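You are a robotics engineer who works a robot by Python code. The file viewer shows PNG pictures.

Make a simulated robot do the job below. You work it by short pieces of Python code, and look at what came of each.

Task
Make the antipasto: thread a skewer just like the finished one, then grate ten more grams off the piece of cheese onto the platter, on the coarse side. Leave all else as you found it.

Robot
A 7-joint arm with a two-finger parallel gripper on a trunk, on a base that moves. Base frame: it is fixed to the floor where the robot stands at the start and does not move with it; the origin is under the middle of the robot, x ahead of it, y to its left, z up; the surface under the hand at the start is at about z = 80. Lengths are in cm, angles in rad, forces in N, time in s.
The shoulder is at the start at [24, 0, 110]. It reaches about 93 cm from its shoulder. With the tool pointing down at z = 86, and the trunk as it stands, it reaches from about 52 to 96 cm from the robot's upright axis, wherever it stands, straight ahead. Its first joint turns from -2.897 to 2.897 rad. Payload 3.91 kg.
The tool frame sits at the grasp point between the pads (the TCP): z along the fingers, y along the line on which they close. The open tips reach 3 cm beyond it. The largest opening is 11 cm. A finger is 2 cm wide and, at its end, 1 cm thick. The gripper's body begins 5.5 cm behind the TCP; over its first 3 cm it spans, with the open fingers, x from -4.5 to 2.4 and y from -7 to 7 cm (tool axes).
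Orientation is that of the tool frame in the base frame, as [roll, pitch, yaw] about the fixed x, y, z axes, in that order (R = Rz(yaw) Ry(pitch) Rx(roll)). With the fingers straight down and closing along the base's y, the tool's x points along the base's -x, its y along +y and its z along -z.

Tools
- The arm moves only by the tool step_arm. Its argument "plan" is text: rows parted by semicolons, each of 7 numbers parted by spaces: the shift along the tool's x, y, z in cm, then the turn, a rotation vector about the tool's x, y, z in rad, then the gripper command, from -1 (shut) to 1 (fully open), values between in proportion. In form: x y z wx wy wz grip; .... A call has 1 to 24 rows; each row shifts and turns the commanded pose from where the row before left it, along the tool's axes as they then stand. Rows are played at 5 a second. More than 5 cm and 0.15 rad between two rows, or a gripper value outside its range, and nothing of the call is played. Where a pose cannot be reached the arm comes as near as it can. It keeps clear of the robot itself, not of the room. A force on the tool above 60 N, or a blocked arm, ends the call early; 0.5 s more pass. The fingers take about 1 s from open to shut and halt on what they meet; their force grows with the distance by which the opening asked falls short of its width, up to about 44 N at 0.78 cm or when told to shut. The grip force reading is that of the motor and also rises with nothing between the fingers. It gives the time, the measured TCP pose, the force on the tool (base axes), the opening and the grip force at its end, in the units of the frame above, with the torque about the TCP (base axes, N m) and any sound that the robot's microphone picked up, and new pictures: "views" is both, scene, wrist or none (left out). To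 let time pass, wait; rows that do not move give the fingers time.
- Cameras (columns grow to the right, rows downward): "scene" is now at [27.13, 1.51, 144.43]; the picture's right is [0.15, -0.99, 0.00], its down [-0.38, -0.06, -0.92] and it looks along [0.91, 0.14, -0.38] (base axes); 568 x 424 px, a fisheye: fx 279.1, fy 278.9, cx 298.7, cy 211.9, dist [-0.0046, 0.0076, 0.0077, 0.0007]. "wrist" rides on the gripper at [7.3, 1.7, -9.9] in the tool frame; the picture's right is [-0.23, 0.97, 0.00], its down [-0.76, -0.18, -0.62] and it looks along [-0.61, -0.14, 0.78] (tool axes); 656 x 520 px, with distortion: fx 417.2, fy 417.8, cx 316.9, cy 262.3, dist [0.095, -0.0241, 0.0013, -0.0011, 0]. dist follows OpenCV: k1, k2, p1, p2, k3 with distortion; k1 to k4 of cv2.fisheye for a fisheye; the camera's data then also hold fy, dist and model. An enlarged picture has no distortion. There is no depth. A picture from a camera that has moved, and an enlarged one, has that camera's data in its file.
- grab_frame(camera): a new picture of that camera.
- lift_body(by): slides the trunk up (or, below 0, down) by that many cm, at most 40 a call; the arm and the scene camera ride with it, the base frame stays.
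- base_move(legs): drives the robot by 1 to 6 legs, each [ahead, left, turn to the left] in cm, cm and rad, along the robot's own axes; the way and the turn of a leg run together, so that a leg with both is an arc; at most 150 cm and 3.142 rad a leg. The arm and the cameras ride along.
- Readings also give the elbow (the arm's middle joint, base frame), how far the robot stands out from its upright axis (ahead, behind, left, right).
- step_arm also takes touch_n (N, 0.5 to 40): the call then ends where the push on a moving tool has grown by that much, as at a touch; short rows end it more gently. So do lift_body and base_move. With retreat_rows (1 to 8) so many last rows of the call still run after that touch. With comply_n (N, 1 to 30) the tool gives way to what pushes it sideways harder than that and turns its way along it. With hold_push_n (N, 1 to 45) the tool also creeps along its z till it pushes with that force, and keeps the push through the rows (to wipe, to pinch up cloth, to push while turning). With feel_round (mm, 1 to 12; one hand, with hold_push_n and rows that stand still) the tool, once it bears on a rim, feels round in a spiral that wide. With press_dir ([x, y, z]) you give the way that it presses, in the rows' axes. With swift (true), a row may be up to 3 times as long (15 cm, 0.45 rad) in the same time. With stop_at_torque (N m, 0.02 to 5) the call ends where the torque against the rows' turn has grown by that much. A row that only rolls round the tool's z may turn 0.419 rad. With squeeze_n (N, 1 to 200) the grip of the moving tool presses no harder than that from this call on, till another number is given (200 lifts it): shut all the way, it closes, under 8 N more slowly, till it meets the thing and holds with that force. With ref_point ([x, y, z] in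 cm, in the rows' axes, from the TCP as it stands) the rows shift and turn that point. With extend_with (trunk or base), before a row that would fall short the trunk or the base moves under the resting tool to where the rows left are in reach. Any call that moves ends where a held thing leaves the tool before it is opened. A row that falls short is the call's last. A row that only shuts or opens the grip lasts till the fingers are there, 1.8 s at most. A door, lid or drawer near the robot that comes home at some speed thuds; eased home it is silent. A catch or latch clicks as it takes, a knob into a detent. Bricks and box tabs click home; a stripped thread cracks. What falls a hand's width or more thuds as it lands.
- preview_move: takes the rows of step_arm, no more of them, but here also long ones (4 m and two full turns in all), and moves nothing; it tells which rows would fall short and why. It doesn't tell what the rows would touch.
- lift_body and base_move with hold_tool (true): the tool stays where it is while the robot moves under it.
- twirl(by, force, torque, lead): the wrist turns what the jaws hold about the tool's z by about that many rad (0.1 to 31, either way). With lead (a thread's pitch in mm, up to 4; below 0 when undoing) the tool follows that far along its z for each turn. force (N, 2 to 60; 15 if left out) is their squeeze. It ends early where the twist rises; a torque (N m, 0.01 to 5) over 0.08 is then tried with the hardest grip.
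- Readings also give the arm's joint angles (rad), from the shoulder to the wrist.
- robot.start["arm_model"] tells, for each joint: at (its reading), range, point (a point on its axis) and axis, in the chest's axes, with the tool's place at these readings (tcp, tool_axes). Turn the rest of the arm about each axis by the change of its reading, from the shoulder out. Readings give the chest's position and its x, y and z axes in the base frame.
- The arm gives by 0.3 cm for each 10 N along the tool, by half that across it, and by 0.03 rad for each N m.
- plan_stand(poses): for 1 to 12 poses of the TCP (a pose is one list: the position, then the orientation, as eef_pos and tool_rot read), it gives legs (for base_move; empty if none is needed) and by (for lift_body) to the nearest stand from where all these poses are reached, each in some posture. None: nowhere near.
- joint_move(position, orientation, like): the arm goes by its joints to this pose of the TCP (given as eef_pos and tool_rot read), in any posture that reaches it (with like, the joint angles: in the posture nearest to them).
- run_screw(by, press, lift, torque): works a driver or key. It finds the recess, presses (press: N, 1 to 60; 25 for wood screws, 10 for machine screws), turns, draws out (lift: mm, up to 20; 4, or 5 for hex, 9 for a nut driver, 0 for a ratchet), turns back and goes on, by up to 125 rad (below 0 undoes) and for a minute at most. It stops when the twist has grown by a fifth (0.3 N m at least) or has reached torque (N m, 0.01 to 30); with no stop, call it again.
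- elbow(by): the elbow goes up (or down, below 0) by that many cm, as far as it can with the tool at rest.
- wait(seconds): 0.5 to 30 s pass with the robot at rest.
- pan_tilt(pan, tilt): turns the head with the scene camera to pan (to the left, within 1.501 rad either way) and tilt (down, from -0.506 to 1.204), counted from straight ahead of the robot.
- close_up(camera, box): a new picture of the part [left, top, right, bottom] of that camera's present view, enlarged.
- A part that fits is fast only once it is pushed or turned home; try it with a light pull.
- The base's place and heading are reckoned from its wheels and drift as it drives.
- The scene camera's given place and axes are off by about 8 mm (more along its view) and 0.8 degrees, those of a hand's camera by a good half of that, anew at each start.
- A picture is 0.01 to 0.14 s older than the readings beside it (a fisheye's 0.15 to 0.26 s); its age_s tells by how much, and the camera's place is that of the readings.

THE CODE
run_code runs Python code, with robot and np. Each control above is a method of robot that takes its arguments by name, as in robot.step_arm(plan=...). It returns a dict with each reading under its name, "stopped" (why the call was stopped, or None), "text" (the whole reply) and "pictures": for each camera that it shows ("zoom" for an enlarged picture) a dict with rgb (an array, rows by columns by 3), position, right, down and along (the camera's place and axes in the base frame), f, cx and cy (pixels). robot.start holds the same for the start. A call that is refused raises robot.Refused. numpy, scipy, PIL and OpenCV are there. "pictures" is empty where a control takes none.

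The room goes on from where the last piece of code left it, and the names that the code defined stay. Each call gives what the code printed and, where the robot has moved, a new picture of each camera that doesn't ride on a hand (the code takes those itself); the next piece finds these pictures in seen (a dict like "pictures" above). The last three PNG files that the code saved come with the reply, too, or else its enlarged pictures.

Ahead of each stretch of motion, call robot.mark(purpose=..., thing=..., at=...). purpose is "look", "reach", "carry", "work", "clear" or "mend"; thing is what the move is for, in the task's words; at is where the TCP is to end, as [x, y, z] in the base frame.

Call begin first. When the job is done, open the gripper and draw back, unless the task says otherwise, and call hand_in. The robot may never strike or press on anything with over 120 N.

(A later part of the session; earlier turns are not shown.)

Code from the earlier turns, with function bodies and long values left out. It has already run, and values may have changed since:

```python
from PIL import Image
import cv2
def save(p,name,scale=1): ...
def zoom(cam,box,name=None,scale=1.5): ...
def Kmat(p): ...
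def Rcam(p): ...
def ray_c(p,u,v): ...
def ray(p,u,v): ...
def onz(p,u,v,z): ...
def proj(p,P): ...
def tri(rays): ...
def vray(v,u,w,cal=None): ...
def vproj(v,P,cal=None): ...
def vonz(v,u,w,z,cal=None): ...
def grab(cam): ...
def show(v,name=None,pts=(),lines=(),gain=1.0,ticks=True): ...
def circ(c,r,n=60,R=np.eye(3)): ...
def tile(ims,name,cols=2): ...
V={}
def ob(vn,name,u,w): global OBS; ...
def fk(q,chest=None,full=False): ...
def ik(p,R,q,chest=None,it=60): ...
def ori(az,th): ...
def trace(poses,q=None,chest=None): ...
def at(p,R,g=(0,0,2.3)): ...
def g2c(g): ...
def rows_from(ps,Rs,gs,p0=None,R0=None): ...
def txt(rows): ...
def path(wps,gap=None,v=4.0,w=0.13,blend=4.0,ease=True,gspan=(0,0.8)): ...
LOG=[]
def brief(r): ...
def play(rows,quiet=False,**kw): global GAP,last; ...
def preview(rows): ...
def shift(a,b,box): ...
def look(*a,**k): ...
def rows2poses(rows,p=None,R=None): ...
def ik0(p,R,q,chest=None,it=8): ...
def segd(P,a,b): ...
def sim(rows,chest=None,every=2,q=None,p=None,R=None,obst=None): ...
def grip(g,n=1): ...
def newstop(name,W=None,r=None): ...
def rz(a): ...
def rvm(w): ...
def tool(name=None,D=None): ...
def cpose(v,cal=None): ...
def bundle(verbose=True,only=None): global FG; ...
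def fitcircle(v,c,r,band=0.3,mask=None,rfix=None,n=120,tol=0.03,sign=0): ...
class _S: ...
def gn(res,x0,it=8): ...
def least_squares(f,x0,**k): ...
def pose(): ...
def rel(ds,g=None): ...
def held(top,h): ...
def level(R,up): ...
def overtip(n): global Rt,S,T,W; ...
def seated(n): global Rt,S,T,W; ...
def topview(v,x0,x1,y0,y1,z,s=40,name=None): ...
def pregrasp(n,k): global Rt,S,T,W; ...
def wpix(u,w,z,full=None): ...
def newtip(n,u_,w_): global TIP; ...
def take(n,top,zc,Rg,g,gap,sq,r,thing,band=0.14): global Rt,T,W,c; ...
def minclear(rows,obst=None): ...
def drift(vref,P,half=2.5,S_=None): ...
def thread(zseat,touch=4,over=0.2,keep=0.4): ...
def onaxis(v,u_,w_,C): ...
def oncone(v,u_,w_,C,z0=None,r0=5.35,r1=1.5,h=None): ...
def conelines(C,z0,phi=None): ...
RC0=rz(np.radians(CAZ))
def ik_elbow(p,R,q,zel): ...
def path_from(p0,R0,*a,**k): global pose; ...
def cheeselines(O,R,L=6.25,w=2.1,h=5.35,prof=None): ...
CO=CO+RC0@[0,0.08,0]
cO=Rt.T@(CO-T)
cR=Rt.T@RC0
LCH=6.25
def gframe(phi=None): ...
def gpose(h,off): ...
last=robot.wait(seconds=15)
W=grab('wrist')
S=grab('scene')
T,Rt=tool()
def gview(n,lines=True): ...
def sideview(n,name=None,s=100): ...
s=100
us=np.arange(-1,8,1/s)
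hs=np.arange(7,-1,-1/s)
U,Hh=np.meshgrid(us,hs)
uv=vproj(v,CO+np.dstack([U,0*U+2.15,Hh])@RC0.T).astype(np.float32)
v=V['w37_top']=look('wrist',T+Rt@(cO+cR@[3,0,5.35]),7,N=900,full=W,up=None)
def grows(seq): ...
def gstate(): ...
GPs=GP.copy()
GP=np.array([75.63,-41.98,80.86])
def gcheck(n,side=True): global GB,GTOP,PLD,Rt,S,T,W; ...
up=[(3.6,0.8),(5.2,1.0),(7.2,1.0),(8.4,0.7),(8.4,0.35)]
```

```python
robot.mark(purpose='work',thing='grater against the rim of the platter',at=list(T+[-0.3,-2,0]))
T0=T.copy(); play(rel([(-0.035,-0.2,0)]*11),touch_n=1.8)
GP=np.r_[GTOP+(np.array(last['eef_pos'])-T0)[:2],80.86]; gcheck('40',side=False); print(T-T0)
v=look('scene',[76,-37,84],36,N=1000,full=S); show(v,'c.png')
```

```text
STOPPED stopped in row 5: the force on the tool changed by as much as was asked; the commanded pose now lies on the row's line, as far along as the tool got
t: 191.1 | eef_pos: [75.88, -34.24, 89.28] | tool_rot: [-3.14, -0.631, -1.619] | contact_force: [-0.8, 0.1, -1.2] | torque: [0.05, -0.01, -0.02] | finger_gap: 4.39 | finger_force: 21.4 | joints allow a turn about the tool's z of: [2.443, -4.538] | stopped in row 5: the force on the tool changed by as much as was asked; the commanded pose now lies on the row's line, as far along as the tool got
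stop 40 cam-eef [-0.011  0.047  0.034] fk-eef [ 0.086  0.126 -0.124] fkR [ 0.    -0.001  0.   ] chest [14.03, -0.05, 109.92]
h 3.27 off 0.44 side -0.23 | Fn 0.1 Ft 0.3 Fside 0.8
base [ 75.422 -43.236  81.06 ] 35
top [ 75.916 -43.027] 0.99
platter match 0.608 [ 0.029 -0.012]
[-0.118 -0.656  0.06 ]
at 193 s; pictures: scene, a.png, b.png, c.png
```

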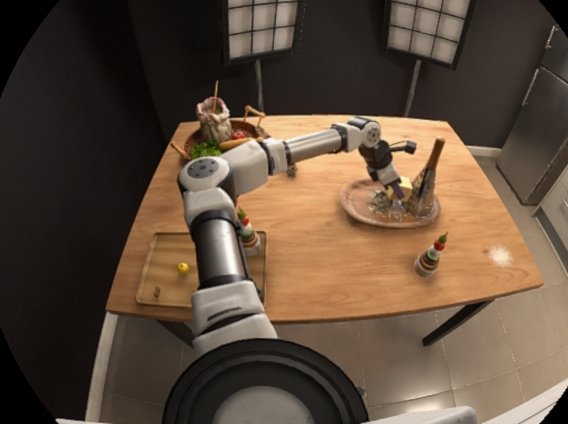

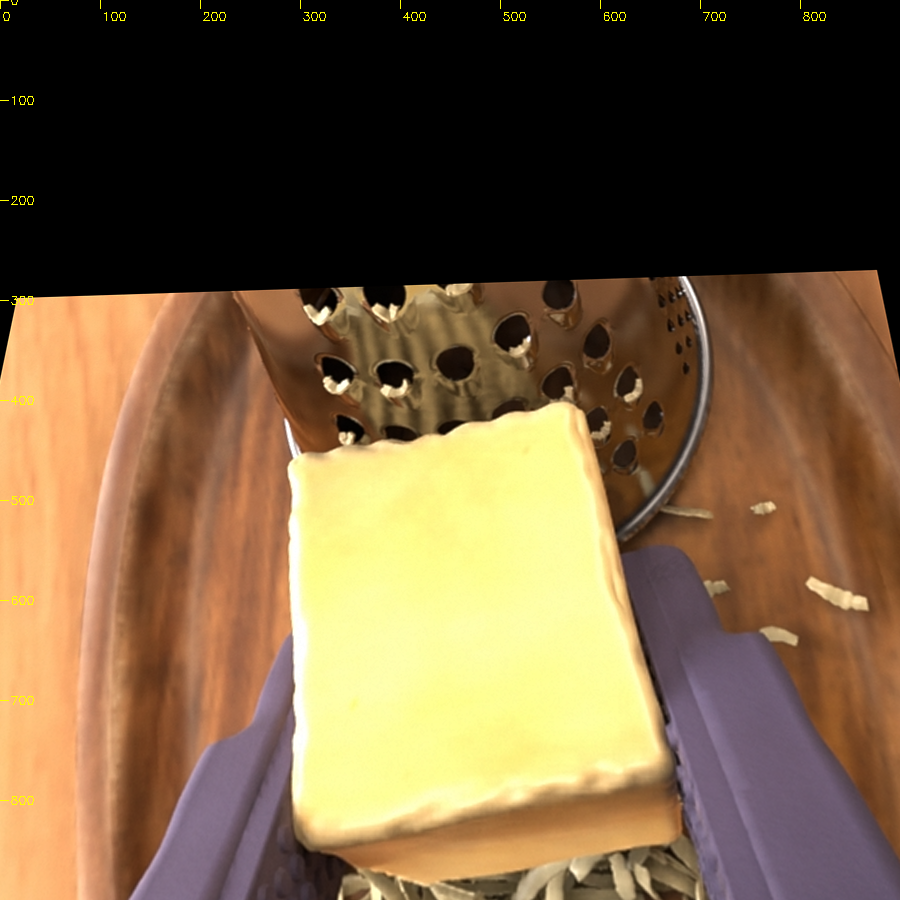

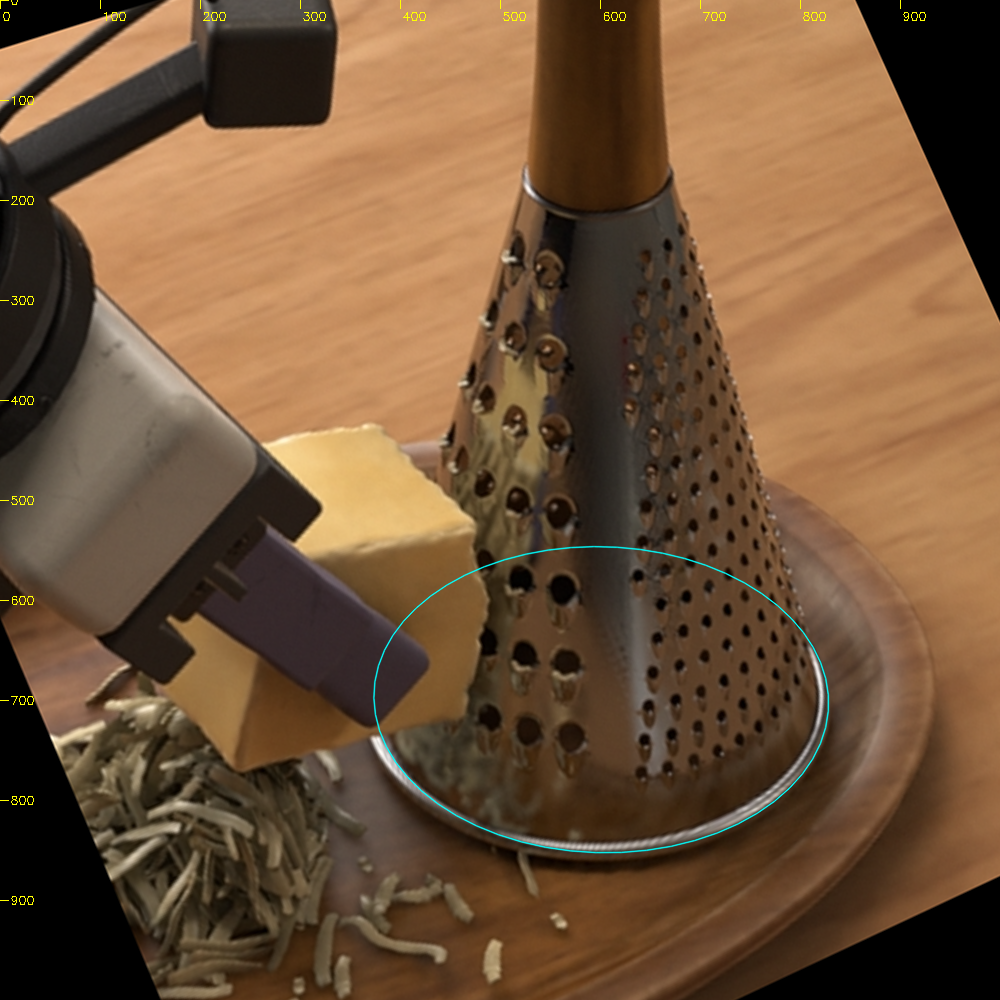

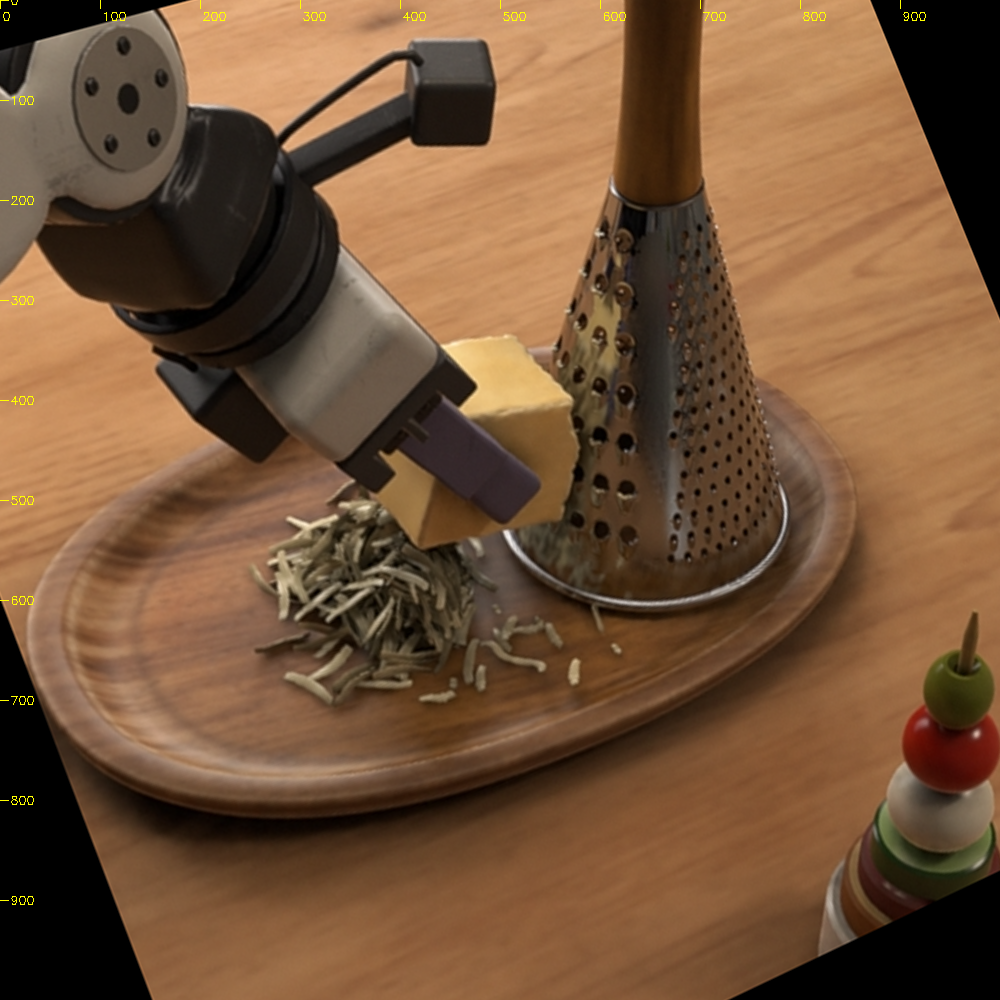

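```python
GP=np.array([75.45,-43.27,80.86]); gstate()
robot.mark(purpose='work',thing='grate the cheese on the coarse side',at=list(gpose(3.3,0)[0]))
up=[(3.6,0.9),(5.2,1.1),(7.0,1.1),(8.0,0.85),(8.0,0.55)]
play(grows(up+[(h,o) for h,o in zip(np.linspace(7.5,3.3,9),np.linspace(0.4,0.0,9))]+[(3.3,0.0)]*2),touch_n=14); gcheck('41')
```

```text
h 3.27 off 0.44 side 0.02 | Fn 0.1 Ft 0.3 Fside 0.8
t: 197.7 | eef_pos: [75.97, -34.66, 89.21] | tool_rot: [3.138, -0.625, -1.62] | contact_force: [0.1, 1.7, 0.1] | mean force: [0.12, 1.46, -0.91] | torque: [-0.01, -0.01, 0.03] | finger_gap: 4.39 | finger_force: 22.1 | joints allow a turn about the tool's z of: [2.443, -4.363]
stop 41 cam-eef [-0.045  0.028  0.026] fk-eef [-0.031  0.004 -0.084] fkR [-0.    -0.001  0.   ] chest [14.02, -0.03, 109.93]
h 3.28 off 0.04 side -0.04 | Fn 1.6 Ft 0.2 Fside -0.0
base [ 75.476 -43.894  81.06 ] 22
top [ 75.8   -43.295] 0.99
platter match 0.677 [ 0.001 -0.175]
at 200 s; pictures: scene, a.png, b.png, c.png
```

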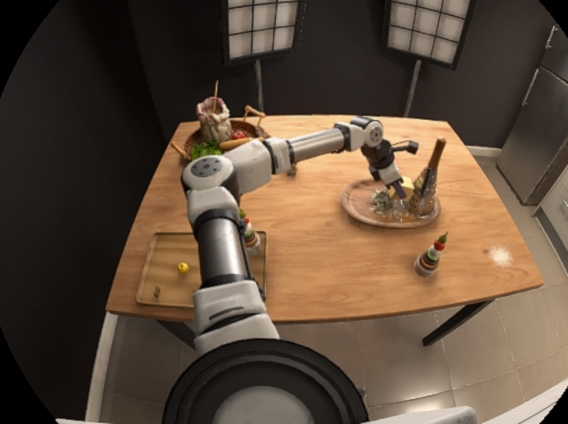

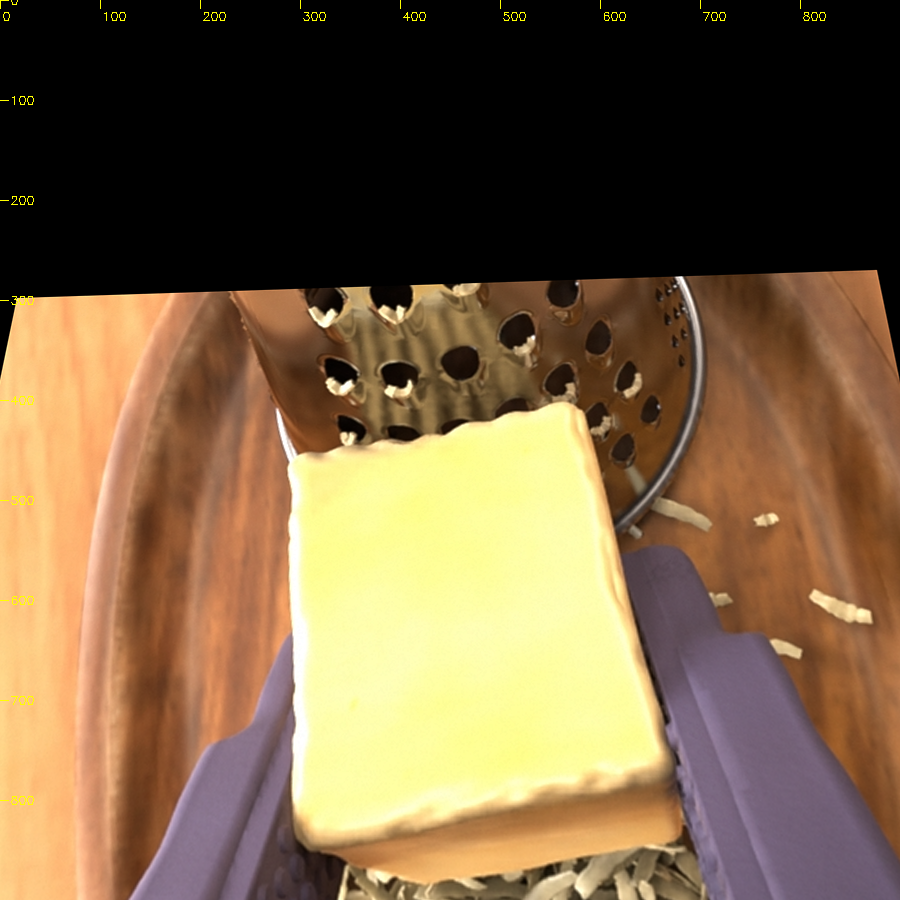

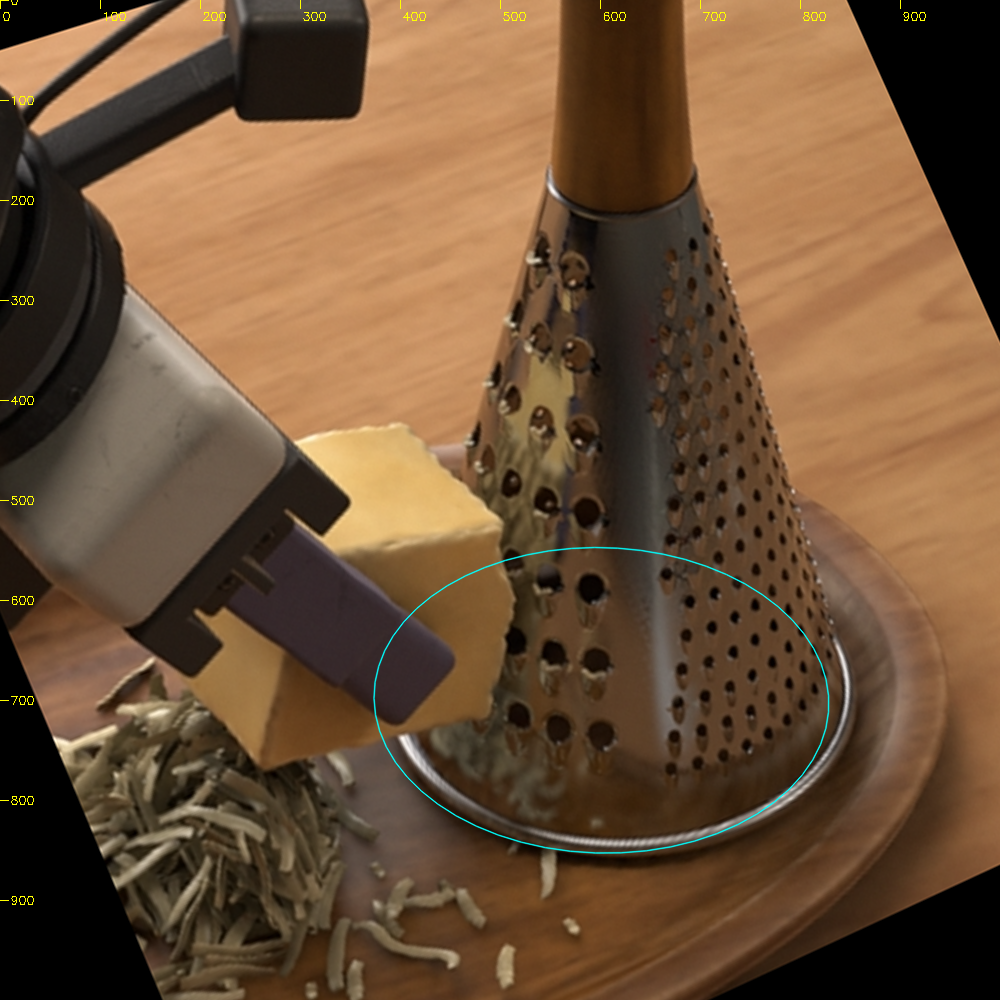

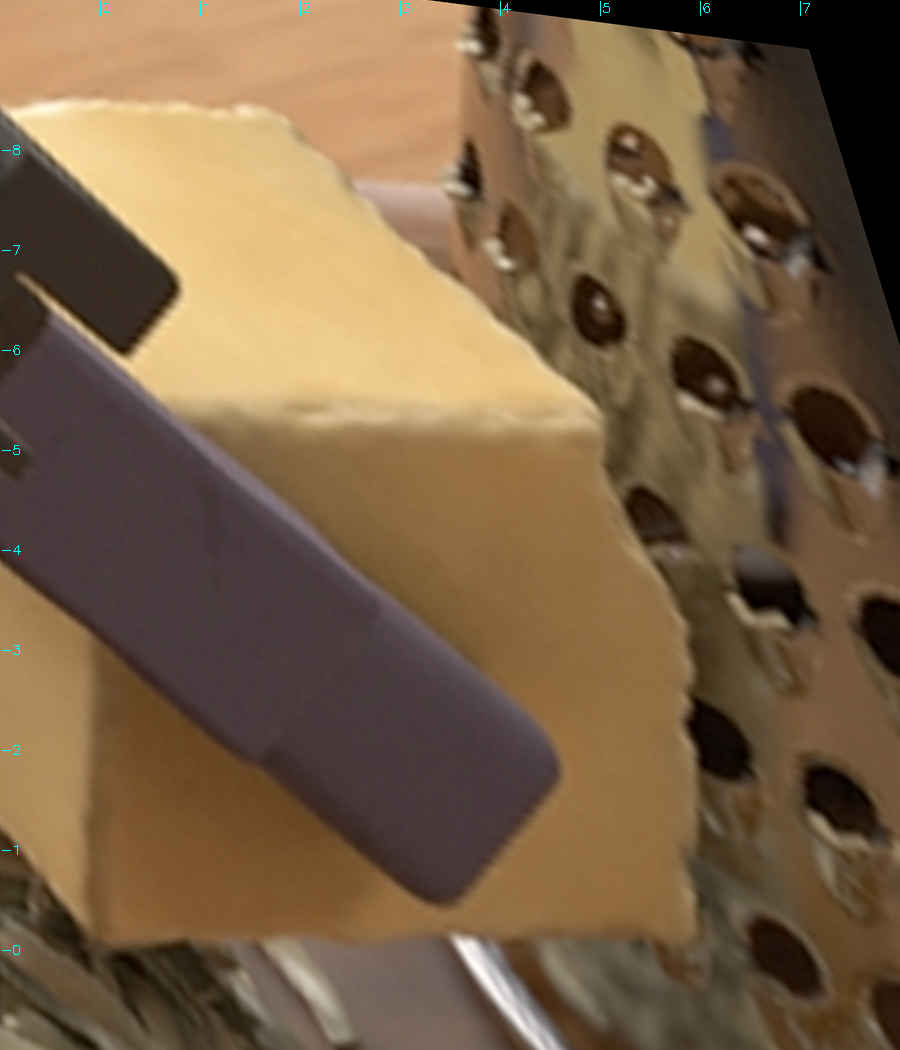

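```python
C0=0.08; SL=0.02
def stroke(d,c0=None):
    c0=C0 if c0 is None else c0
    prof=[(8.8,0.2),(8.0,-0.5*d),(7.0,-d),(6.0,-d),(5.0,-d),(4.0,-d),(3.1,-d),(2.7,0.25),(4.5,0.6),(7.5,0.65),(9.2,0.55)]
    return [(h,c0+SL*(h-3.3)+o) for h,o in prof]
seq=[(3.6,0.6),(6,0.8),(9,0.8)]
for i in range(4): seq+=stroke(0.12+0.05*i)
rr=grows(seq); play(rr[:14],quiet=True); play(rr[14:36],quiet=True); play(rr[36:])
print([ [k for k in r_ if 'sound' in k or 'hear' in k] for r_ in LOG[-3:]])
gcheck('42')
```

```text
t: 213.7 | eef_pos: [75.83, -35.51, 95.36] | tool_rot: [3.138, -0.623, -1.62] | contact_force: [-0.7, 0.0, -2.0] | torque: [0.02, -0.02, 0.01] | finger_gap: 4.39 | finger_force: 21.8 | joints allow a turn about the tool's z of: [2.443, -4.189]
[[], [], []]
stop 42 cam-eef [ 0.067 -0.016 -0.173] fk-eef [-0.018  0.002 -0.196] fkR [ 0.001  0.    -0.003] chest [14.03, -0.05, 109.92]
h 9.19 off 0.70 side 0.02 | Fn -0.2 Ft -0.5 Fside 0.7
base [ 75.426 -43.818  81.06 ] 33
top [ 75.725 -43.445] 0.99
platter match 0.182 [-0.006  0.523]
at 216 s; pictures: scene, a.png, b.png, c.png
```

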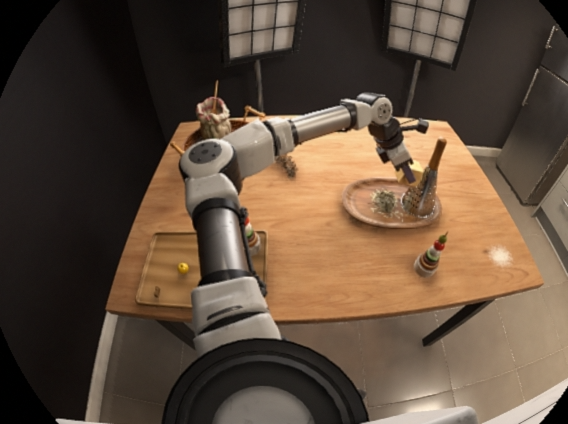

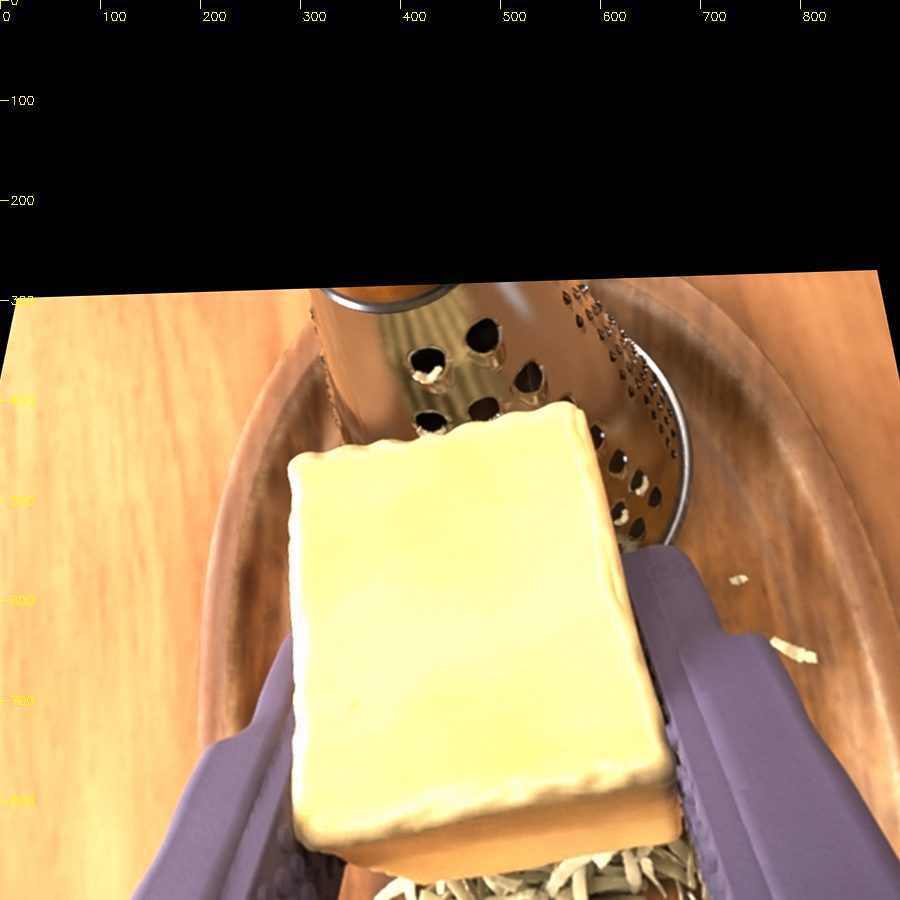

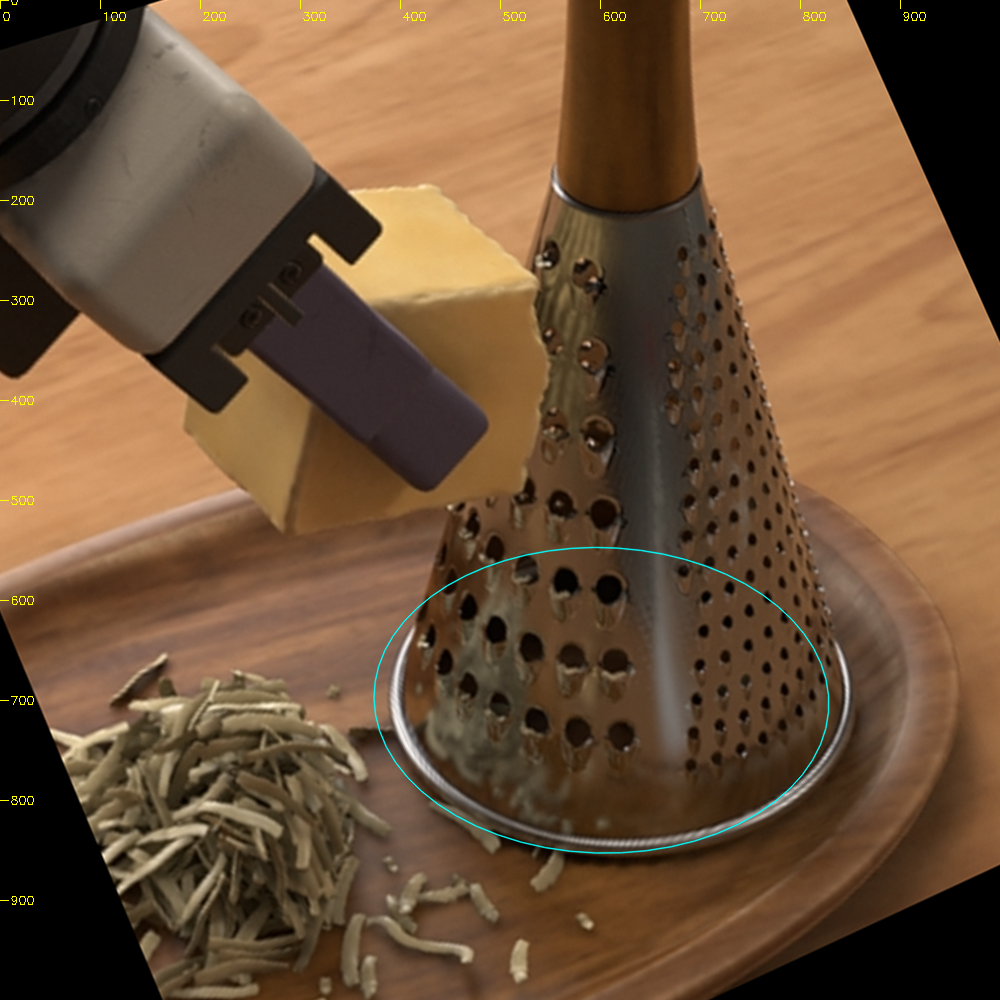

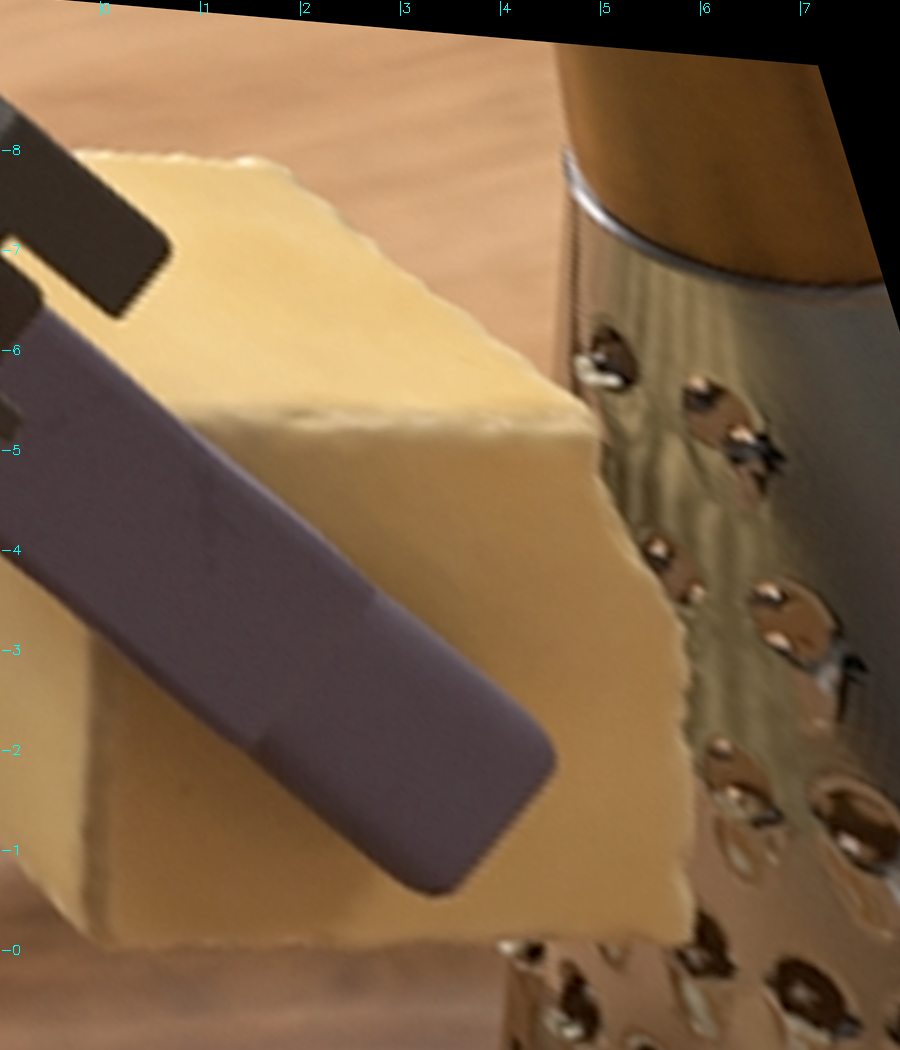

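```python
def align(a,b,box):
    l,t,r_,bt_=box; g=lambda x: cv2.GaussianBlur(cv2.cvtColor(x,cv2.COLOR_RGB2GRAY).astype(np.float32),(0,0),2)
    M=np.array([[1,0,l],[0,1,t]],np.float32); cc,M=cv2.findTransformECC(g(a)[t:bt_,l:r_],g(b),M,cv2.MOTION_TRANSLATION,(3,200,1e-6)); M[:,2]-=[l,t]
    return cv2.warpAffine(b,M,a.shape[1::-1],flags=cv2.INTER_CUBIC|cv2.WARP_INVERSE_MAP),M[:,2],cc
A=V['s37_side']['side']; Bm,sh,cc=align(A,V['s42_side']['side'],(380,640,600,920)); print(sh,cc)
crop=lambda x: cv2.resize(np.clip(x[380:980,520:760]*1.5,0,255).astype(np.uint8),None,fx=1.8,fy=1.8,interpolation=cv2.INTER_CUBIC)
tile([crop(A),crop(Bm),crop(np.dstack([A[...,0],Bm[...,0],Bm[...,0]]))],'a.png',3)
v=V['s42_pl']=look('scene',[75.5,-35.5,81],34,N=1000,full=S)
tile([topview(V['s_platter'],65,88,-54,-18,81.0,s=26),topview(v,65,88,-54,-18,81.0,s=26)],'b.png',1)
v=V['s42_in']=look('scene',GP+[0,3,4],11,N=1000,full=S); show(v,'c.png',gain=1.5)
print(LOG[-2]['text'])
```

```text
[7.372 9.013] 0.9988091708145483
t: 211.0
eef_pos: [75.88, -35.32, 95.18]
tool_rot: [3.138, -0.623, -1.62]
contact_force: [-0.2, -0.6, -1.5]
torque: [0.02, 0.0, 0.04]
finger_gap: 4.39
finger_force: 22.4
joint angles: [-0.328, 1.592, 1.55, 1.496, 1.248, 1.042, 0.532]
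elbow: [59.23, 8.04, 110.61]
joints allow a turn about the tool's z of: [2.443, -4.189]
trunk travel left (down, up): [-61.6, 6.7]
robot x, y, heading: [0.03, 0.03, 0.0]
stands out: [81.9, 34.0, 34.0, 38.2]
chest position: [14.02, -0.04, 109.92]
chest axes: [[1.0, 0.0, -0.0001], [0.0, 1.0, 0.0], [0.0001, 0.0, 1.0]]
head pan, tilt: [-0.101, 0.848]
at 219 s; pictures: a.png, b.png, c.png
```

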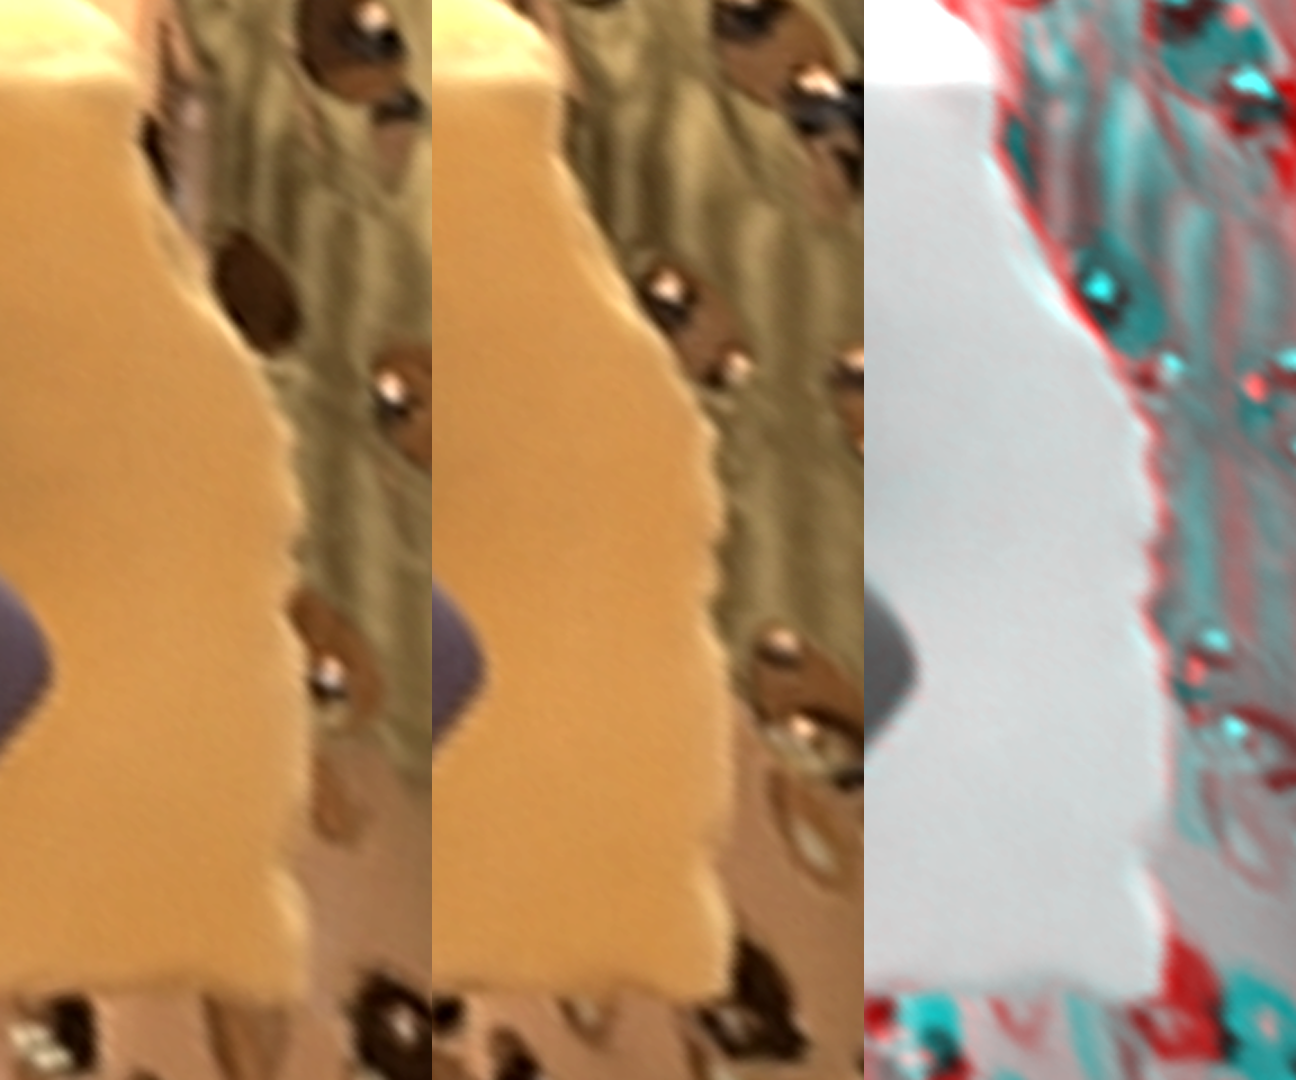

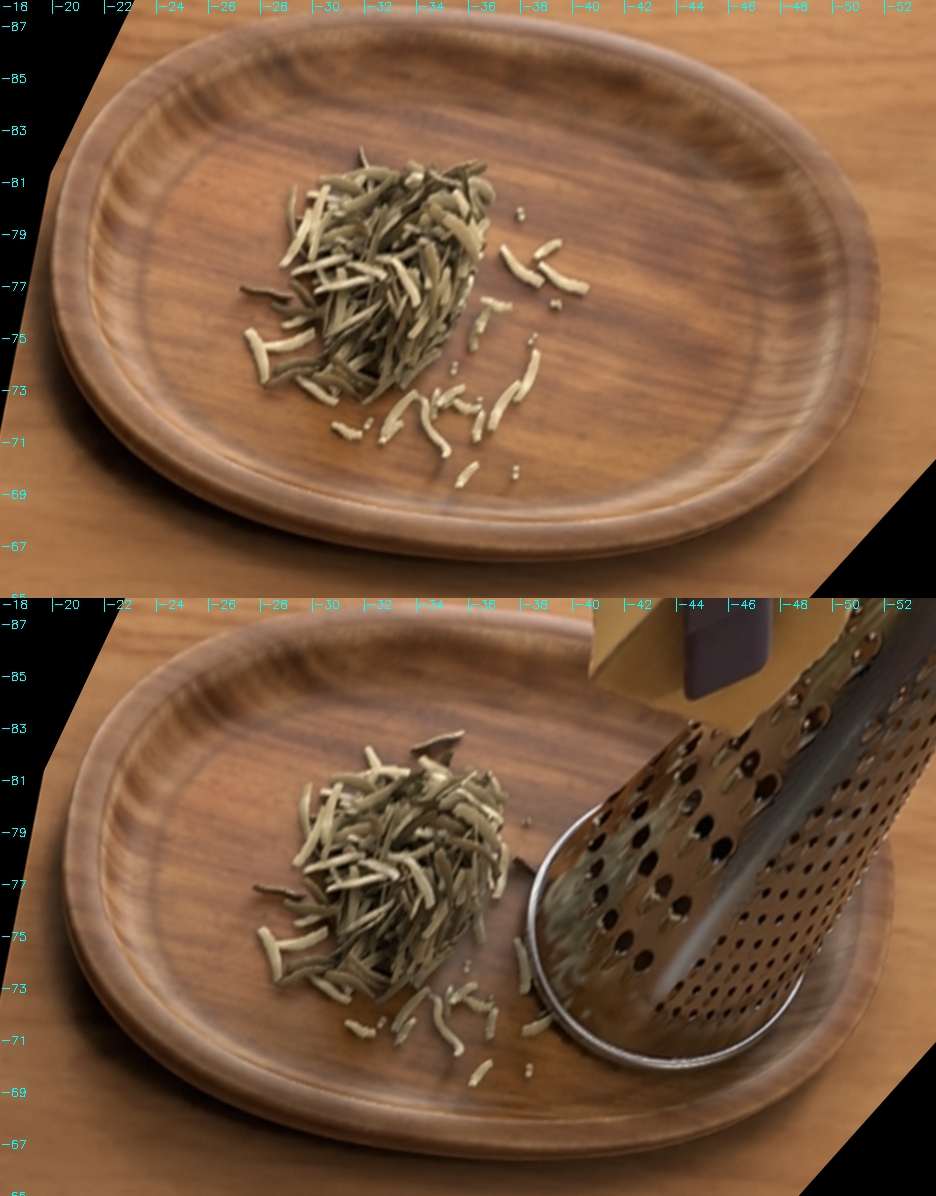

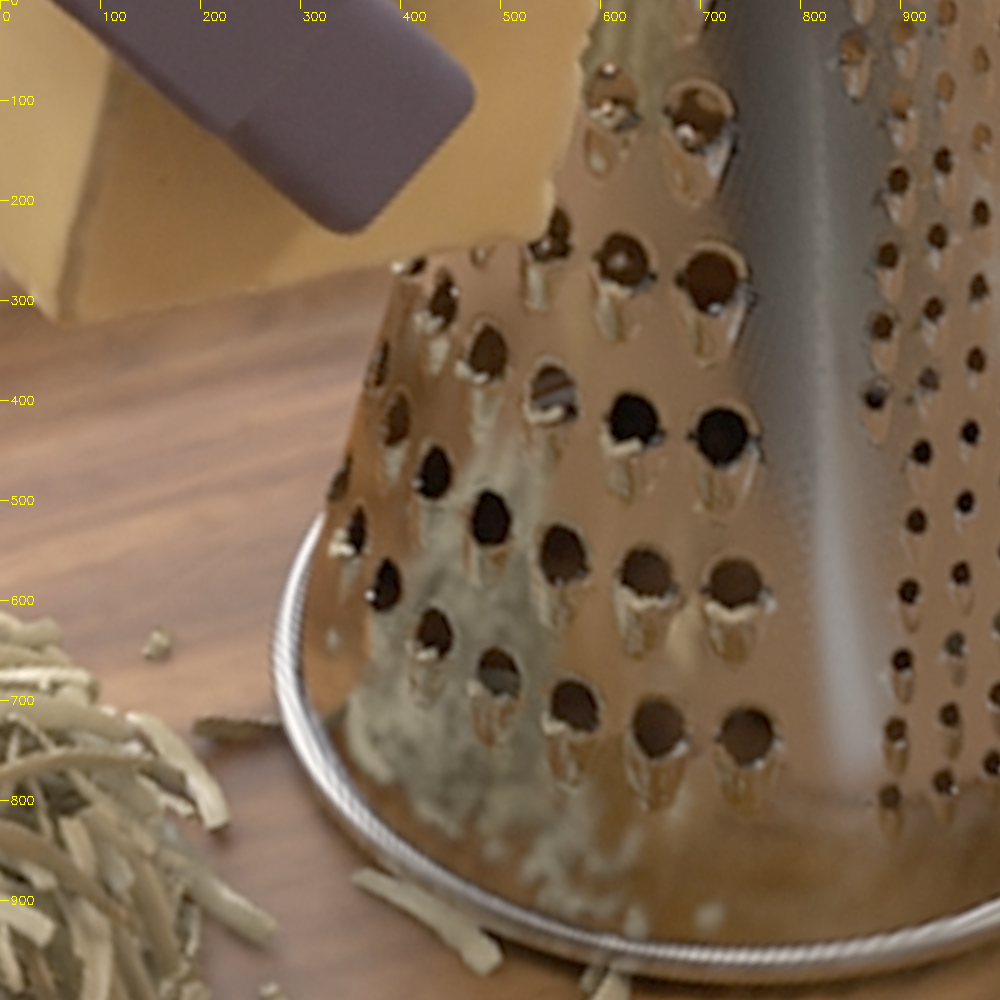

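```python
play(grows([(8.9,0.35),(8.5,0.08)]+[(h,o) for h,o in zip(np.linspace(8.1,3.3,13),np.linspace(-0.05,-0.42,13))]),touch_n=3.0); gstate()
```

```text
STOPPED stopped in row 9: the force on the tool changed by as much as was asked; the commanded pose now lies on the row's line, as far along as the tool got
t: 224.9 | eef_pos: [75.91, -35.67, 91.99] | tool_rot: [-3.135, -0.633, -1.626] | contact_force: [0.0, 1.3, -0.1] | torque: [0.02, 0.02, 0.01] | finger_gap: 4.39 | finger_force: 21.9 | joints allow a turn about the tool's z of: [2.443, -4.189] | stopped in row 9: the force on the tool changed by as much as was asked; the commanded pose now lies on the row's line, as far along as the tool got
h 6.16 off -0.30 side -0.08 | Fn 1.6 Ft 1.0 Fside 0.1
at 225 s; pictures: scene
```

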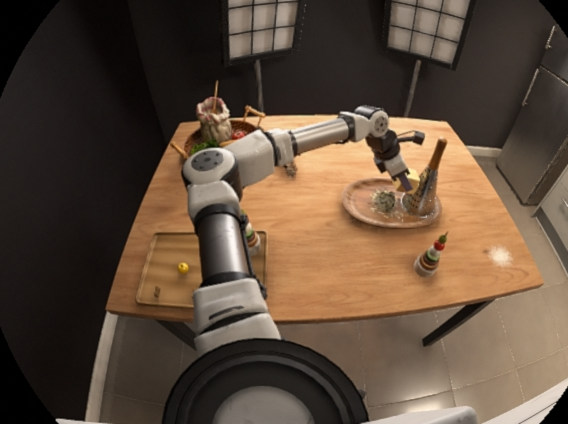

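```python
play(grows([(h,o) for h,o in zip(np.linspace(5.7,3.1,7),np.linspace(-0.34,-0.5,7))]+[(3.1,-0.5)]*3),touch_n=4.5); gstate()
def platter_shift():
    v=look('scene',[76,-24,81],16,N=700,full=S)
    a=np.arange(-6,6,.025); X,Y=np.meshgrid(a,a)
    f=lambda v_: cv2.remap(v_['rgb'],*np.moveaxis(vproj(v_,np.dstack([X+74,Y-23,0*X+81.5])).astype(np.float32),2,0),cv2.INTER_LINEAR)
    hp=lambda x:(lambda g: cv2.GaussianBlur(g,(0,0),3)-cv2.GaussianBlur(g,(0,0),15))(np.log(5+cv2.cvtColor(x,cv2.COLOR_RGB2GRAY).astype(np.float32)))
    m=cv2.matchTemplate(hp(f(v)),hp(f(V['s_platter']))[200:400,100:380],cv2.TM_CCOEFF_NORMED); _,mx,_,loc=cv2.minMaxLoc(m); d_=(np.array(loc)-[100,200])*.025; print('platter shift',d_,'%.2f'%mx); return d_
def gcheck(n,side=True):
    global W,S,T,Rt,GB,GTOP,PLD
    W=grab('wrist'); newstop(n,W); S=grab('scene'); T,Rt=tool(); gstate()
    gview(n,False); v=V['s%s_ch'%n]
    c_=fitcircle(v,np.r_[GB[:2],GP[2]+.2],5.3,0.7,mask=lambda u,w:w>640 and u>430,rfix=5.3); GB=c_[0]; print('base',GB,c_[2])
    C=np.r_[GTOP,104.56]; v=V['s%s_top'%n]=look('scene',C,7,N=500,full=S)
    a=np.arange(-3,3,.025); X,Y=np.meshgrid(a,a)
    f=lambda v_,C: cv2.remap(v_['rgb'],*np.moveaxis(vproj(v_,np.dstack([X+C[0],Y+C[1],0*X+104.56])).astype(np.float32),2,0),cv2.INTER_LINEAR)
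    m=cv2.matchTemplate(f(v,C),f(V['s35_gr'],GPs)[55:-55,55:-55],cv2.TM_CCOEFF_NORMED); _,mx,_,loc=cv2.minMaxLoc(m); GTOP=C[:2]+(np.array(loc)-55)*.025; print('top',GTOP,'%.2f'%mx)
    PLD=platter_shift()
    if side: sideview(n,'c.png')
gcheck('43')
```

```text
STOPPED stopped in row 6: the force on the tool changed by as much as was asked; the commanded pose now lies on the row's line, as far along as the tool got
t: 229.8 | eef_pos: [75.8, -35.12, 90.02] | tool_rot: [3.137, -0.623, -1.622] | contact_force: [-0.6, 1.1, -1.4] | torque: [0.04, 0.01, 0.0] | finger_gap: 4.39 | finger_force: 22.1 | joints allow a turn about the tool's z of: [2.443, -4.363] | stopped in row 6: the force on the tool changed by as much as was asked; the commanded pose now lies on the row's line, as far along as the tool got
h 4.13 off -0.22 side 0.11 | Fn 1.1 Ft -0.2 Fside 0.7
stop 43 cam-eef [ 0.144 -0.014 -0.034] fk-eef [ 0.078 -0.004 -0.057] fkR [-0.    -0.     0.003] chest [14.03, -0.04, 109.92]
h 4.12 off -0.22 side 0.06 | Fn 1.1 Ft -0.2 Fside 0.7
base [ 75.427 -44.028  81.06 ] 34
top [ 75.775 -43.82 ] 0.99
platter shift [-0.025 -0.575] 0.80
at 230 s; pictures: scene, a.png, b.png, c.png
```

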